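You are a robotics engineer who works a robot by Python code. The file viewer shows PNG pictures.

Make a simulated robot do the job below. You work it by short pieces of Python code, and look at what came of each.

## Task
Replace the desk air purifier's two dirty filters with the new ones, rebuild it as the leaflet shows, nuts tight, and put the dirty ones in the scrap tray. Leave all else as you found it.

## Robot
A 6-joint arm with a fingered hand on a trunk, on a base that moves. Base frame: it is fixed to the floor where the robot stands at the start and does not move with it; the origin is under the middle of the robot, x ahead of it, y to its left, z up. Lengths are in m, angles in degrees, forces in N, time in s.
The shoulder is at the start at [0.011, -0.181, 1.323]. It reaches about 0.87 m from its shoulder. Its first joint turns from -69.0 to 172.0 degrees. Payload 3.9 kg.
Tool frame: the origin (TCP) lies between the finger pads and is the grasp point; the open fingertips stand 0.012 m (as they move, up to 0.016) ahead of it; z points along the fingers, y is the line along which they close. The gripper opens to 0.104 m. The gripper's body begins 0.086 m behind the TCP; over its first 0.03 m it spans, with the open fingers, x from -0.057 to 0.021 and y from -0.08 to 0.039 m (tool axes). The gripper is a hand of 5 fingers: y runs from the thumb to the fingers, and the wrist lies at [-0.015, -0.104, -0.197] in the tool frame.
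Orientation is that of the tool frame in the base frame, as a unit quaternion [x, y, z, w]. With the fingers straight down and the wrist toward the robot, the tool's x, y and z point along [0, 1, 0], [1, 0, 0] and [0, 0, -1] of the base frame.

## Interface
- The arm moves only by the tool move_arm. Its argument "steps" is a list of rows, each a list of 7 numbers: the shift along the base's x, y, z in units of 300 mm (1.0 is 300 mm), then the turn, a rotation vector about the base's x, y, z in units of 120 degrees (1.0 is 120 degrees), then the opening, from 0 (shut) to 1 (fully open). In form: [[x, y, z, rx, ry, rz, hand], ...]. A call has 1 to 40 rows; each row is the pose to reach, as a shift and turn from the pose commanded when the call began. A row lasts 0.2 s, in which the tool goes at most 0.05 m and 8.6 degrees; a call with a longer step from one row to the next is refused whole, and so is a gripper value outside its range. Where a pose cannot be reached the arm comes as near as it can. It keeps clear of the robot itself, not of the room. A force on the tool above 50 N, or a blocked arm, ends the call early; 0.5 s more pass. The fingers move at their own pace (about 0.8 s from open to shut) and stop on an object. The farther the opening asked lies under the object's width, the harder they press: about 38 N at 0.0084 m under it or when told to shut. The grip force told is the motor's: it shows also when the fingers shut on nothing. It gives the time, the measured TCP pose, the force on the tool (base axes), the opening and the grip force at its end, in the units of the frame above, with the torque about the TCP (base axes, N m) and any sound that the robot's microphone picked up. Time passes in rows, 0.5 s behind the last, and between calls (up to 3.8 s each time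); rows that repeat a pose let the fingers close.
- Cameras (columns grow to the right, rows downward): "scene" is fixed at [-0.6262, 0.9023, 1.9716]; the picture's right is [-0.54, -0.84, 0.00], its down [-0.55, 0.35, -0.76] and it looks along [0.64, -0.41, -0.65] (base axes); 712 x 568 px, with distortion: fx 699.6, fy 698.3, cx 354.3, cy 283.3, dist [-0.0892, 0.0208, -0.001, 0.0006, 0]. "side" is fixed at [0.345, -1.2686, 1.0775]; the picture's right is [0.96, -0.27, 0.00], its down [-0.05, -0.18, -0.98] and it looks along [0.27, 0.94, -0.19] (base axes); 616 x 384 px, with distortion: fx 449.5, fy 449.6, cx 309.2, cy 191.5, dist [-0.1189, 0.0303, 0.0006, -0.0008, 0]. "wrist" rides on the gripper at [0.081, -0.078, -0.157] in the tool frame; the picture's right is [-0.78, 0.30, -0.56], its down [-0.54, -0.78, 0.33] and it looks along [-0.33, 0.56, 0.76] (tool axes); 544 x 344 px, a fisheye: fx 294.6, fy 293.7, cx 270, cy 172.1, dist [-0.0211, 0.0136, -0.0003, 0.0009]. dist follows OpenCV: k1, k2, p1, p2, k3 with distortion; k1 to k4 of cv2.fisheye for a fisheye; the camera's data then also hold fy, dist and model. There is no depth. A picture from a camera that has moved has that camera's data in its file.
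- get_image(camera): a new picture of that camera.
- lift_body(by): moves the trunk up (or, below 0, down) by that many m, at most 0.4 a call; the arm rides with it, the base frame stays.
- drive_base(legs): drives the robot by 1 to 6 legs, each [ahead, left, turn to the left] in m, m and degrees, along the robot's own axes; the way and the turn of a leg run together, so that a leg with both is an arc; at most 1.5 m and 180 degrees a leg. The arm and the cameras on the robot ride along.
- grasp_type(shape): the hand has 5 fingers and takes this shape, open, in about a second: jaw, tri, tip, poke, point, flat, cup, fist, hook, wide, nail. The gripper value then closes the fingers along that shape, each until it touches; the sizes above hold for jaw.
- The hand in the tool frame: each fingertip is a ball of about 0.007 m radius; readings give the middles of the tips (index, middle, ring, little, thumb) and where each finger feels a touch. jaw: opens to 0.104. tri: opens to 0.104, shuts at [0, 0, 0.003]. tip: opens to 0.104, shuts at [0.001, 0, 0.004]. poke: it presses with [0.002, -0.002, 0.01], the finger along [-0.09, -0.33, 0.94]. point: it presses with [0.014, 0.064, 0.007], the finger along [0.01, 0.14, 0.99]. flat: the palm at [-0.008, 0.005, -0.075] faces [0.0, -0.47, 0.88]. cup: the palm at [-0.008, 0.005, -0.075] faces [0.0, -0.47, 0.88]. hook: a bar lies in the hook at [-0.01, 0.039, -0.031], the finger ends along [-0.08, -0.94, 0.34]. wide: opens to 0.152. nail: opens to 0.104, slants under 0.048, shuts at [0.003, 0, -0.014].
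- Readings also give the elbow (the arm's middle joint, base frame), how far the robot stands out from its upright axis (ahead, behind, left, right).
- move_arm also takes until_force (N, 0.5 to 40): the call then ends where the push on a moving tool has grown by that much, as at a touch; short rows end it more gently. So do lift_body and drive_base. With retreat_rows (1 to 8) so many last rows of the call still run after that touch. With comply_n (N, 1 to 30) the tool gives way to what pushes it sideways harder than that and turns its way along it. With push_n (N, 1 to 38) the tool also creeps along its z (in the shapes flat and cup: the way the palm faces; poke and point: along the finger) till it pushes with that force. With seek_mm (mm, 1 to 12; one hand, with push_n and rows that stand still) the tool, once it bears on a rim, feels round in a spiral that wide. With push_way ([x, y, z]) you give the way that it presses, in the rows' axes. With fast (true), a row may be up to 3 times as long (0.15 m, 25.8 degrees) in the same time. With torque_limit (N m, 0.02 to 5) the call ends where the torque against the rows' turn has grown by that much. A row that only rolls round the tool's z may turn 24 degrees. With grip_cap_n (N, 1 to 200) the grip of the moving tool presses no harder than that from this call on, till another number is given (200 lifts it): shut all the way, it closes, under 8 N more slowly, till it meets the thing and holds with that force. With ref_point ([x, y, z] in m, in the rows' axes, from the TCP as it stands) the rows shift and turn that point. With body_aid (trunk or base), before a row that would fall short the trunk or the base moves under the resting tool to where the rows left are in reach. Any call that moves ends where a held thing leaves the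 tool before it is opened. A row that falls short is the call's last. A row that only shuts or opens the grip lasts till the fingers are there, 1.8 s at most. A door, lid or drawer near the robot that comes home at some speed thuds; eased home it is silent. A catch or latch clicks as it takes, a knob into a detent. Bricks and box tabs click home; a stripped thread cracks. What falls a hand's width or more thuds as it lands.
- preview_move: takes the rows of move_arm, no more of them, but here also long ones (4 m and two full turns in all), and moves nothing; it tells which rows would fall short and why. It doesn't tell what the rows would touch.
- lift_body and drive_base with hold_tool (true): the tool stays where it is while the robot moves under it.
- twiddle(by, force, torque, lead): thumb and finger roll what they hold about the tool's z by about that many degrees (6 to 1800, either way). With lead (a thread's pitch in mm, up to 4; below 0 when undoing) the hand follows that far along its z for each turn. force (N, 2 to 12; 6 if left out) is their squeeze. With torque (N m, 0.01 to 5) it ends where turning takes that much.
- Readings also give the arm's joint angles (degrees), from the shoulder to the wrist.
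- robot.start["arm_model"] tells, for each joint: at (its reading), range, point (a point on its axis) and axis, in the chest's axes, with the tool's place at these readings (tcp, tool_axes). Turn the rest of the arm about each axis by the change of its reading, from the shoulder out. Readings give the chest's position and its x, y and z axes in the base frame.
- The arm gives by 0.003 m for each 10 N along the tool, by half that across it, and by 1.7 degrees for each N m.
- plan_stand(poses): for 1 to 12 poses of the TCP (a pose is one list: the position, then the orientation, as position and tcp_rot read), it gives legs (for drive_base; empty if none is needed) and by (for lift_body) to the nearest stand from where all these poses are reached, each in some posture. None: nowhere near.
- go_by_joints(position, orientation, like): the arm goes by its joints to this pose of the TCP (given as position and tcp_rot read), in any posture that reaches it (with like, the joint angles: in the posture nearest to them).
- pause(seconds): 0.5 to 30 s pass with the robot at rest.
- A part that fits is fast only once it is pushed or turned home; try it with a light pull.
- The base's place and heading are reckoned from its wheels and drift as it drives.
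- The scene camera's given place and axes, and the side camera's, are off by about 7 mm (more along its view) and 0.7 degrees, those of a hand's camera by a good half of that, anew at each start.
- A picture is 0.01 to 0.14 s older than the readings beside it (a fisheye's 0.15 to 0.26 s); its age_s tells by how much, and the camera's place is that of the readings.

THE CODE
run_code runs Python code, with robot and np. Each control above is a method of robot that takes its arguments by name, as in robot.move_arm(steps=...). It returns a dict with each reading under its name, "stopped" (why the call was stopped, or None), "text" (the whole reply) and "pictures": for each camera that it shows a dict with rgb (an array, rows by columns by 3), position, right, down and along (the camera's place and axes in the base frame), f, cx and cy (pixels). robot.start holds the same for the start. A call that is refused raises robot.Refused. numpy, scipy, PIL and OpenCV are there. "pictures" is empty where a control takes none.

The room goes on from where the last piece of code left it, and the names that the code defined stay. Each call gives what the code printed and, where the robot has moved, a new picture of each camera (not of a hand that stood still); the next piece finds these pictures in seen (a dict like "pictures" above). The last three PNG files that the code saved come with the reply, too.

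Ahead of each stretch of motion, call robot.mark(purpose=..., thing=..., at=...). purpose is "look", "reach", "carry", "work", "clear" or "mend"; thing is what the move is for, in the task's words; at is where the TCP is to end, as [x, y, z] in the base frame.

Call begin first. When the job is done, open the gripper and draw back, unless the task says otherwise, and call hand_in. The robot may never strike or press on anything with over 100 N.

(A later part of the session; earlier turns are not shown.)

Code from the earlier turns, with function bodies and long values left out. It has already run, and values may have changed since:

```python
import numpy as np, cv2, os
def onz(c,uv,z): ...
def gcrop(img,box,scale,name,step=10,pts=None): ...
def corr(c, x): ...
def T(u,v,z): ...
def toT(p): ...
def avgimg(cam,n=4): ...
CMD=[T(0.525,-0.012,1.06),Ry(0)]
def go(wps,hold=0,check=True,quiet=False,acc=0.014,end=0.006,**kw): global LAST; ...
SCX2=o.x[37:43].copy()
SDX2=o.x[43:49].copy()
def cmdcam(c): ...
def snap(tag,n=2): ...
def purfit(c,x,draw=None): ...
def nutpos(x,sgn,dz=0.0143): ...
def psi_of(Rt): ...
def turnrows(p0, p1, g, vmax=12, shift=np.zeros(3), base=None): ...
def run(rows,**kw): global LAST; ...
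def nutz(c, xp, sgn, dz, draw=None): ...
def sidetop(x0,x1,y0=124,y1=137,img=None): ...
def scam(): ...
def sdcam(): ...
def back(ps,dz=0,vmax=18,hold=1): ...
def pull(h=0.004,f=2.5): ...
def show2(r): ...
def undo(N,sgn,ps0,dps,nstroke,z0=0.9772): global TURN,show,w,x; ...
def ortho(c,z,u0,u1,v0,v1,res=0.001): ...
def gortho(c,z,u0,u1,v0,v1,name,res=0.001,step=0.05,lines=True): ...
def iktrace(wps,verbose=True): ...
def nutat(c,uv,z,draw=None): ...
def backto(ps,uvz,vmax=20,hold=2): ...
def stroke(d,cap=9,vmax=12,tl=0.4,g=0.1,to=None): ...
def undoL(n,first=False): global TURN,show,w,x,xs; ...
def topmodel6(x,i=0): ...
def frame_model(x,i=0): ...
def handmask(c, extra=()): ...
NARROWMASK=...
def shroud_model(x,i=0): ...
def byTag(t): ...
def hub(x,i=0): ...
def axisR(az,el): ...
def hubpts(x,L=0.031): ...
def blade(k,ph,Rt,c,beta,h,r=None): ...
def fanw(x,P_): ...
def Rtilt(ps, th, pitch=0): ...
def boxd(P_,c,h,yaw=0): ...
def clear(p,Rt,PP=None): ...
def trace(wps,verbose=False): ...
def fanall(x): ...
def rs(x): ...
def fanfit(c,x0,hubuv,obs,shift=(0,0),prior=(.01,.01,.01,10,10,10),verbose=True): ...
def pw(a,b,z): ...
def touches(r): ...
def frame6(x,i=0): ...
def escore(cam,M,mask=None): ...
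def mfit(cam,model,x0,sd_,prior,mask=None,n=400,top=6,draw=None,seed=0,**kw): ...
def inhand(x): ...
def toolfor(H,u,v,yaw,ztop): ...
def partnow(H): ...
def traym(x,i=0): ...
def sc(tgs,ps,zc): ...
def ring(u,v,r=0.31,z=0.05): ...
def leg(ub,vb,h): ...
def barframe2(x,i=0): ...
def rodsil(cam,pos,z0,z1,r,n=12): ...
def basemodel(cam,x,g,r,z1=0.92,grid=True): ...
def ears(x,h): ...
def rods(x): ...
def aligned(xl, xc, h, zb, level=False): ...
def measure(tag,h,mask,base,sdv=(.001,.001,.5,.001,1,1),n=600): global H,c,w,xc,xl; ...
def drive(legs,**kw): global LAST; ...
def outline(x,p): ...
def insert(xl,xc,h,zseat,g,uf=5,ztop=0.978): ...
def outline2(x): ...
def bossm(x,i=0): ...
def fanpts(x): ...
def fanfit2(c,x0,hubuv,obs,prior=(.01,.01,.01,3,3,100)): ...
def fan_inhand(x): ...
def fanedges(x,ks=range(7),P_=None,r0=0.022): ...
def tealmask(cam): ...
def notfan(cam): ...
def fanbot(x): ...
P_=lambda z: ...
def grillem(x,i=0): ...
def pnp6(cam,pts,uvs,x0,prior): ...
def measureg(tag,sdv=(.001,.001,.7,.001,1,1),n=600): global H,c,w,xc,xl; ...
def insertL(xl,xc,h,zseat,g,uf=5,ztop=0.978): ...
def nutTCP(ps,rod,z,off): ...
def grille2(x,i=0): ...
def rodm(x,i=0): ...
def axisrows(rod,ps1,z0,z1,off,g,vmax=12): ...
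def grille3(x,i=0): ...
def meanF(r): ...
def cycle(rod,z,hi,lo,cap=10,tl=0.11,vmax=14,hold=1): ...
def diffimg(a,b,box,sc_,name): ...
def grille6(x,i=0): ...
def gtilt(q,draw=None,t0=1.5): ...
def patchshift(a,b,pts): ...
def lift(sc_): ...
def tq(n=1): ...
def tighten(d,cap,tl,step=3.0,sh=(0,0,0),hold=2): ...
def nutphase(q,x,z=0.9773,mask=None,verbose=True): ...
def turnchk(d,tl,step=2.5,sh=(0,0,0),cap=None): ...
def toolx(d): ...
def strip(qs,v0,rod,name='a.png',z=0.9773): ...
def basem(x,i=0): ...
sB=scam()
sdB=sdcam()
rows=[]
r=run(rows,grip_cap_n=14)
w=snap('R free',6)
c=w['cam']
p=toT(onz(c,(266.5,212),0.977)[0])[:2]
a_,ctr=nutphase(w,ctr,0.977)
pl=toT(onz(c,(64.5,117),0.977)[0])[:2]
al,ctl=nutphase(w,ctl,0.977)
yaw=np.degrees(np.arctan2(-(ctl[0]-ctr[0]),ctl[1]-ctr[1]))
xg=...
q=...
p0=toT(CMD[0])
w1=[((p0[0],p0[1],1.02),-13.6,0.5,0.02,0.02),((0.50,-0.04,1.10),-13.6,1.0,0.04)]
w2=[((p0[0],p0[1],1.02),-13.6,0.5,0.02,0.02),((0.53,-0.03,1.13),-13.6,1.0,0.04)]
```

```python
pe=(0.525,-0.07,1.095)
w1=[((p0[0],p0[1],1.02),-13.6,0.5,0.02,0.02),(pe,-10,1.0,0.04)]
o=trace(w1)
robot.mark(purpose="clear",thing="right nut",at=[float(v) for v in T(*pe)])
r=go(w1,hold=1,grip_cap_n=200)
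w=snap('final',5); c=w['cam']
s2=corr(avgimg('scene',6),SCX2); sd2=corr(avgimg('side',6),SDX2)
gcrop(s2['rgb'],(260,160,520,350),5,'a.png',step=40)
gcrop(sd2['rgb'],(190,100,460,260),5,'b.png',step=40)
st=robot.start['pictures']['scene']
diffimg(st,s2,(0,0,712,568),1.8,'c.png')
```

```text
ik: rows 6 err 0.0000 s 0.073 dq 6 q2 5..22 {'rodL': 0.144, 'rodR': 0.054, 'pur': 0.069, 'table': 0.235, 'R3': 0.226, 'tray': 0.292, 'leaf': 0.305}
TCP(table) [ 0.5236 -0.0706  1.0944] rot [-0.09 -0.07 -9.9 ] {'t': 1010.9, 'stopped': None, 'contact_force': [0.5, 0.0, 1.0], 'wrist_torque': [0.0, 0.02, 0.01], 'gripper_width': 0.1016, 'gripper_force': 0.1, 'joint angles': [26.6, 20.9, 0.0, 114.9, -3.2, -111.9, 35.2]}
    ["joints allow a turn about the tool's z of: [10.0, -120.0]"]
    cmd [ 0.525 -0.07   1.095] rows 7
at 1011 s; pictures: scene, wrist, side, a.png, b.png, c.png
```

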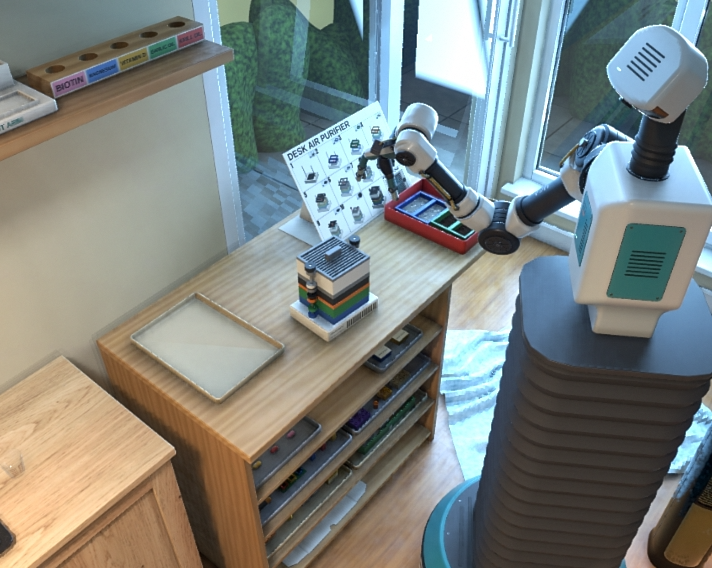

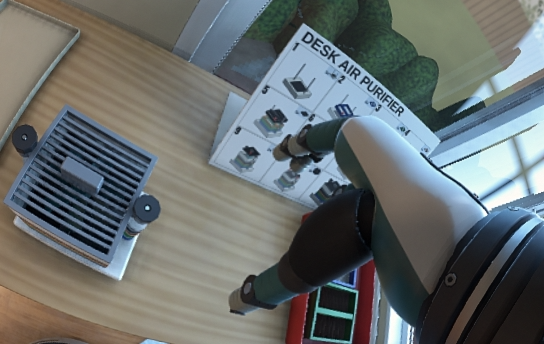

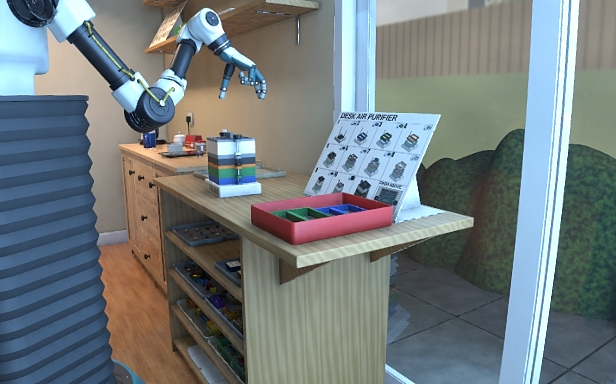

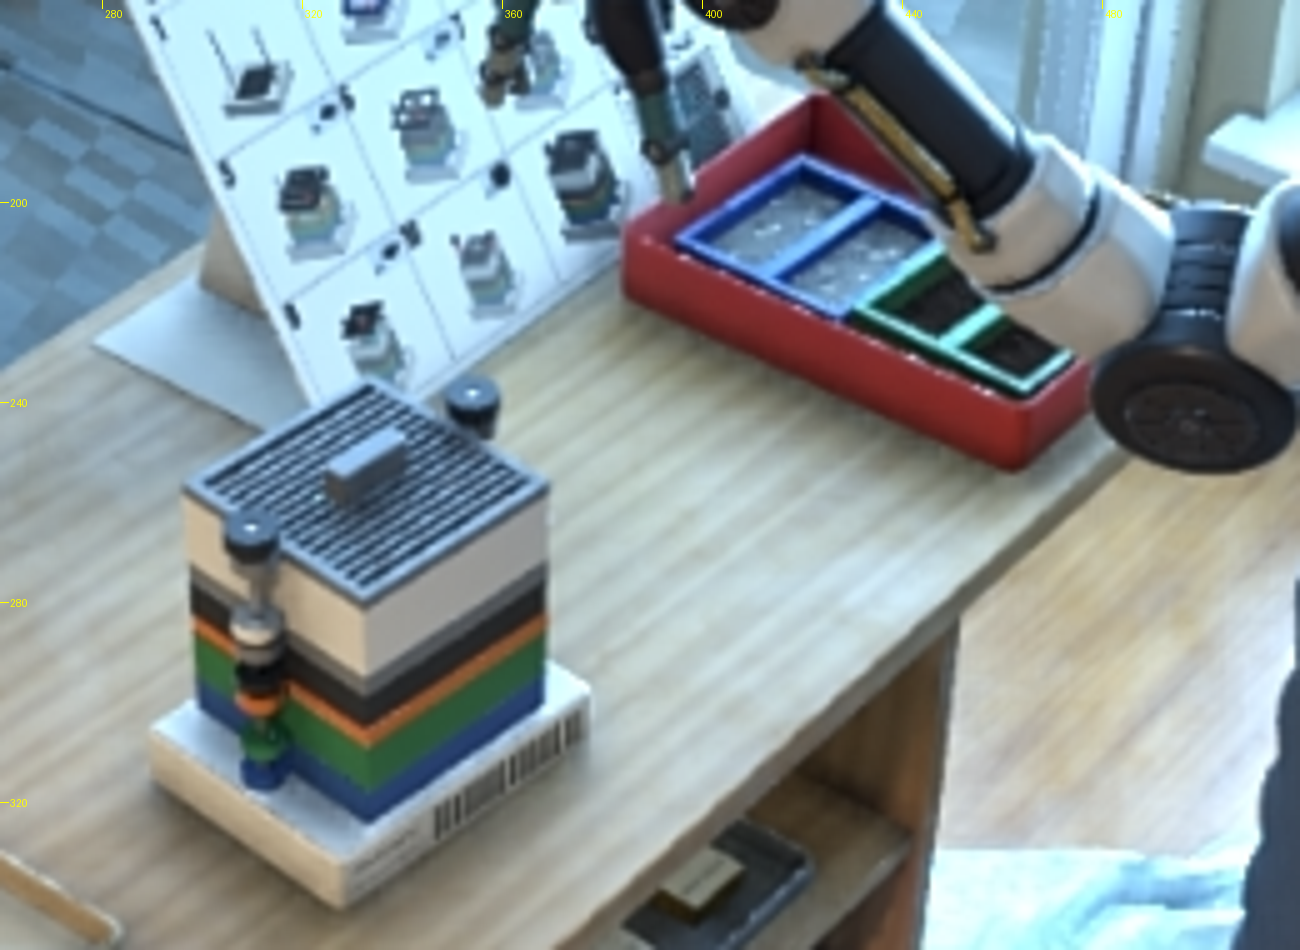

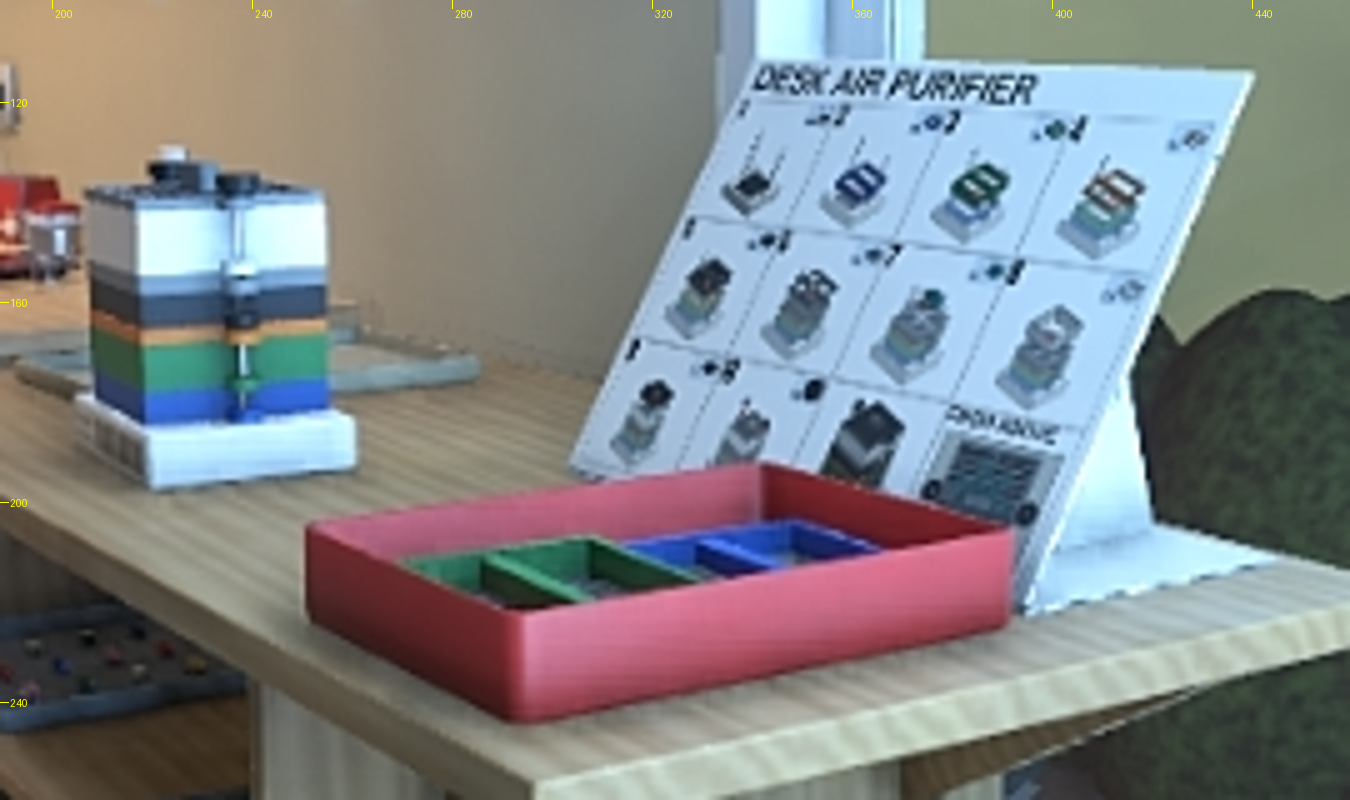

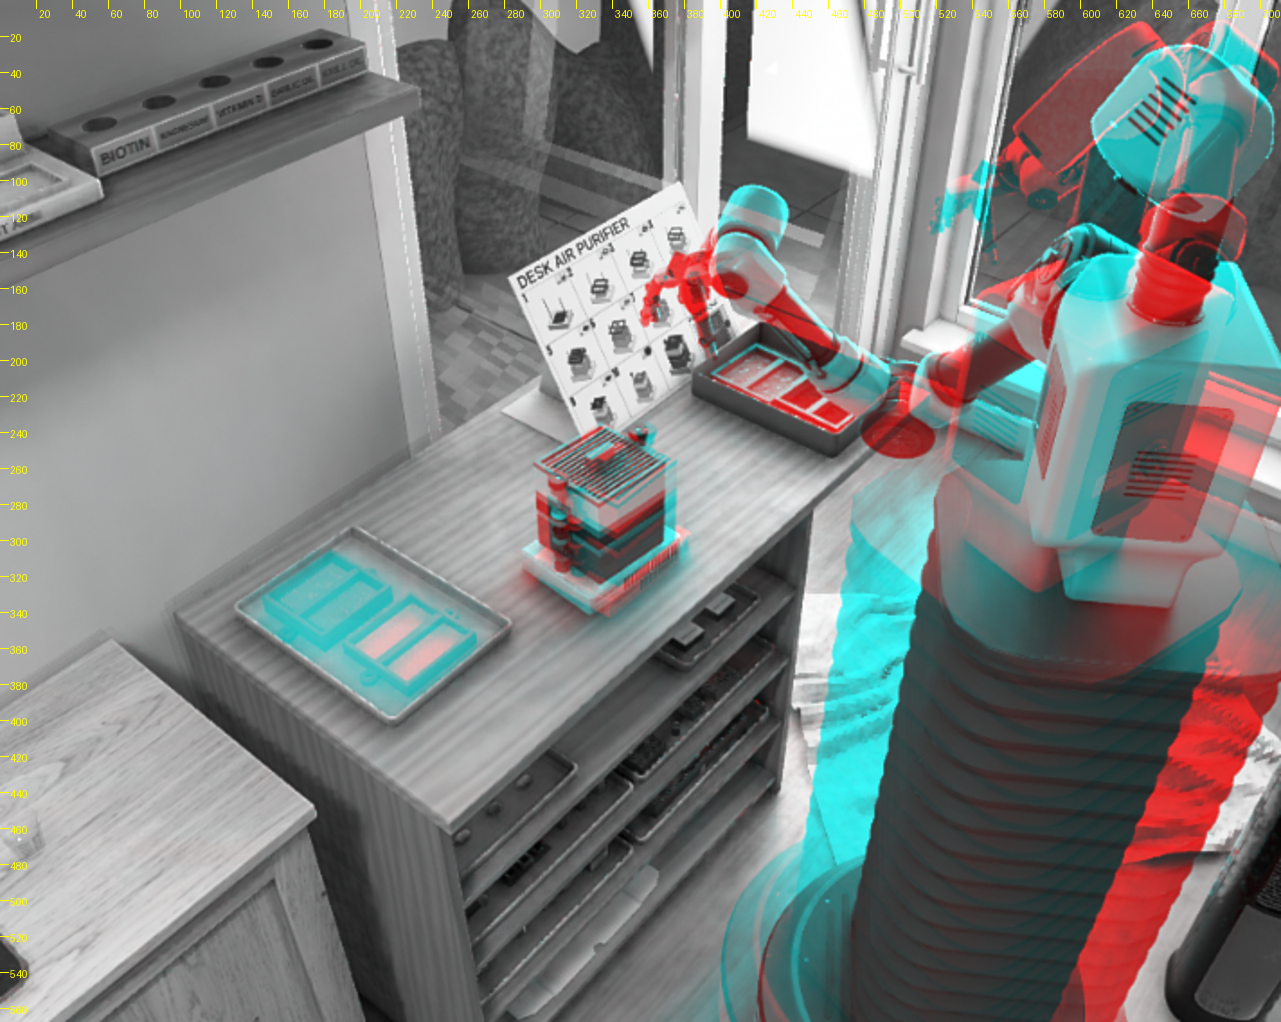

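Request:
hand_in()

```text
Handed in.
```

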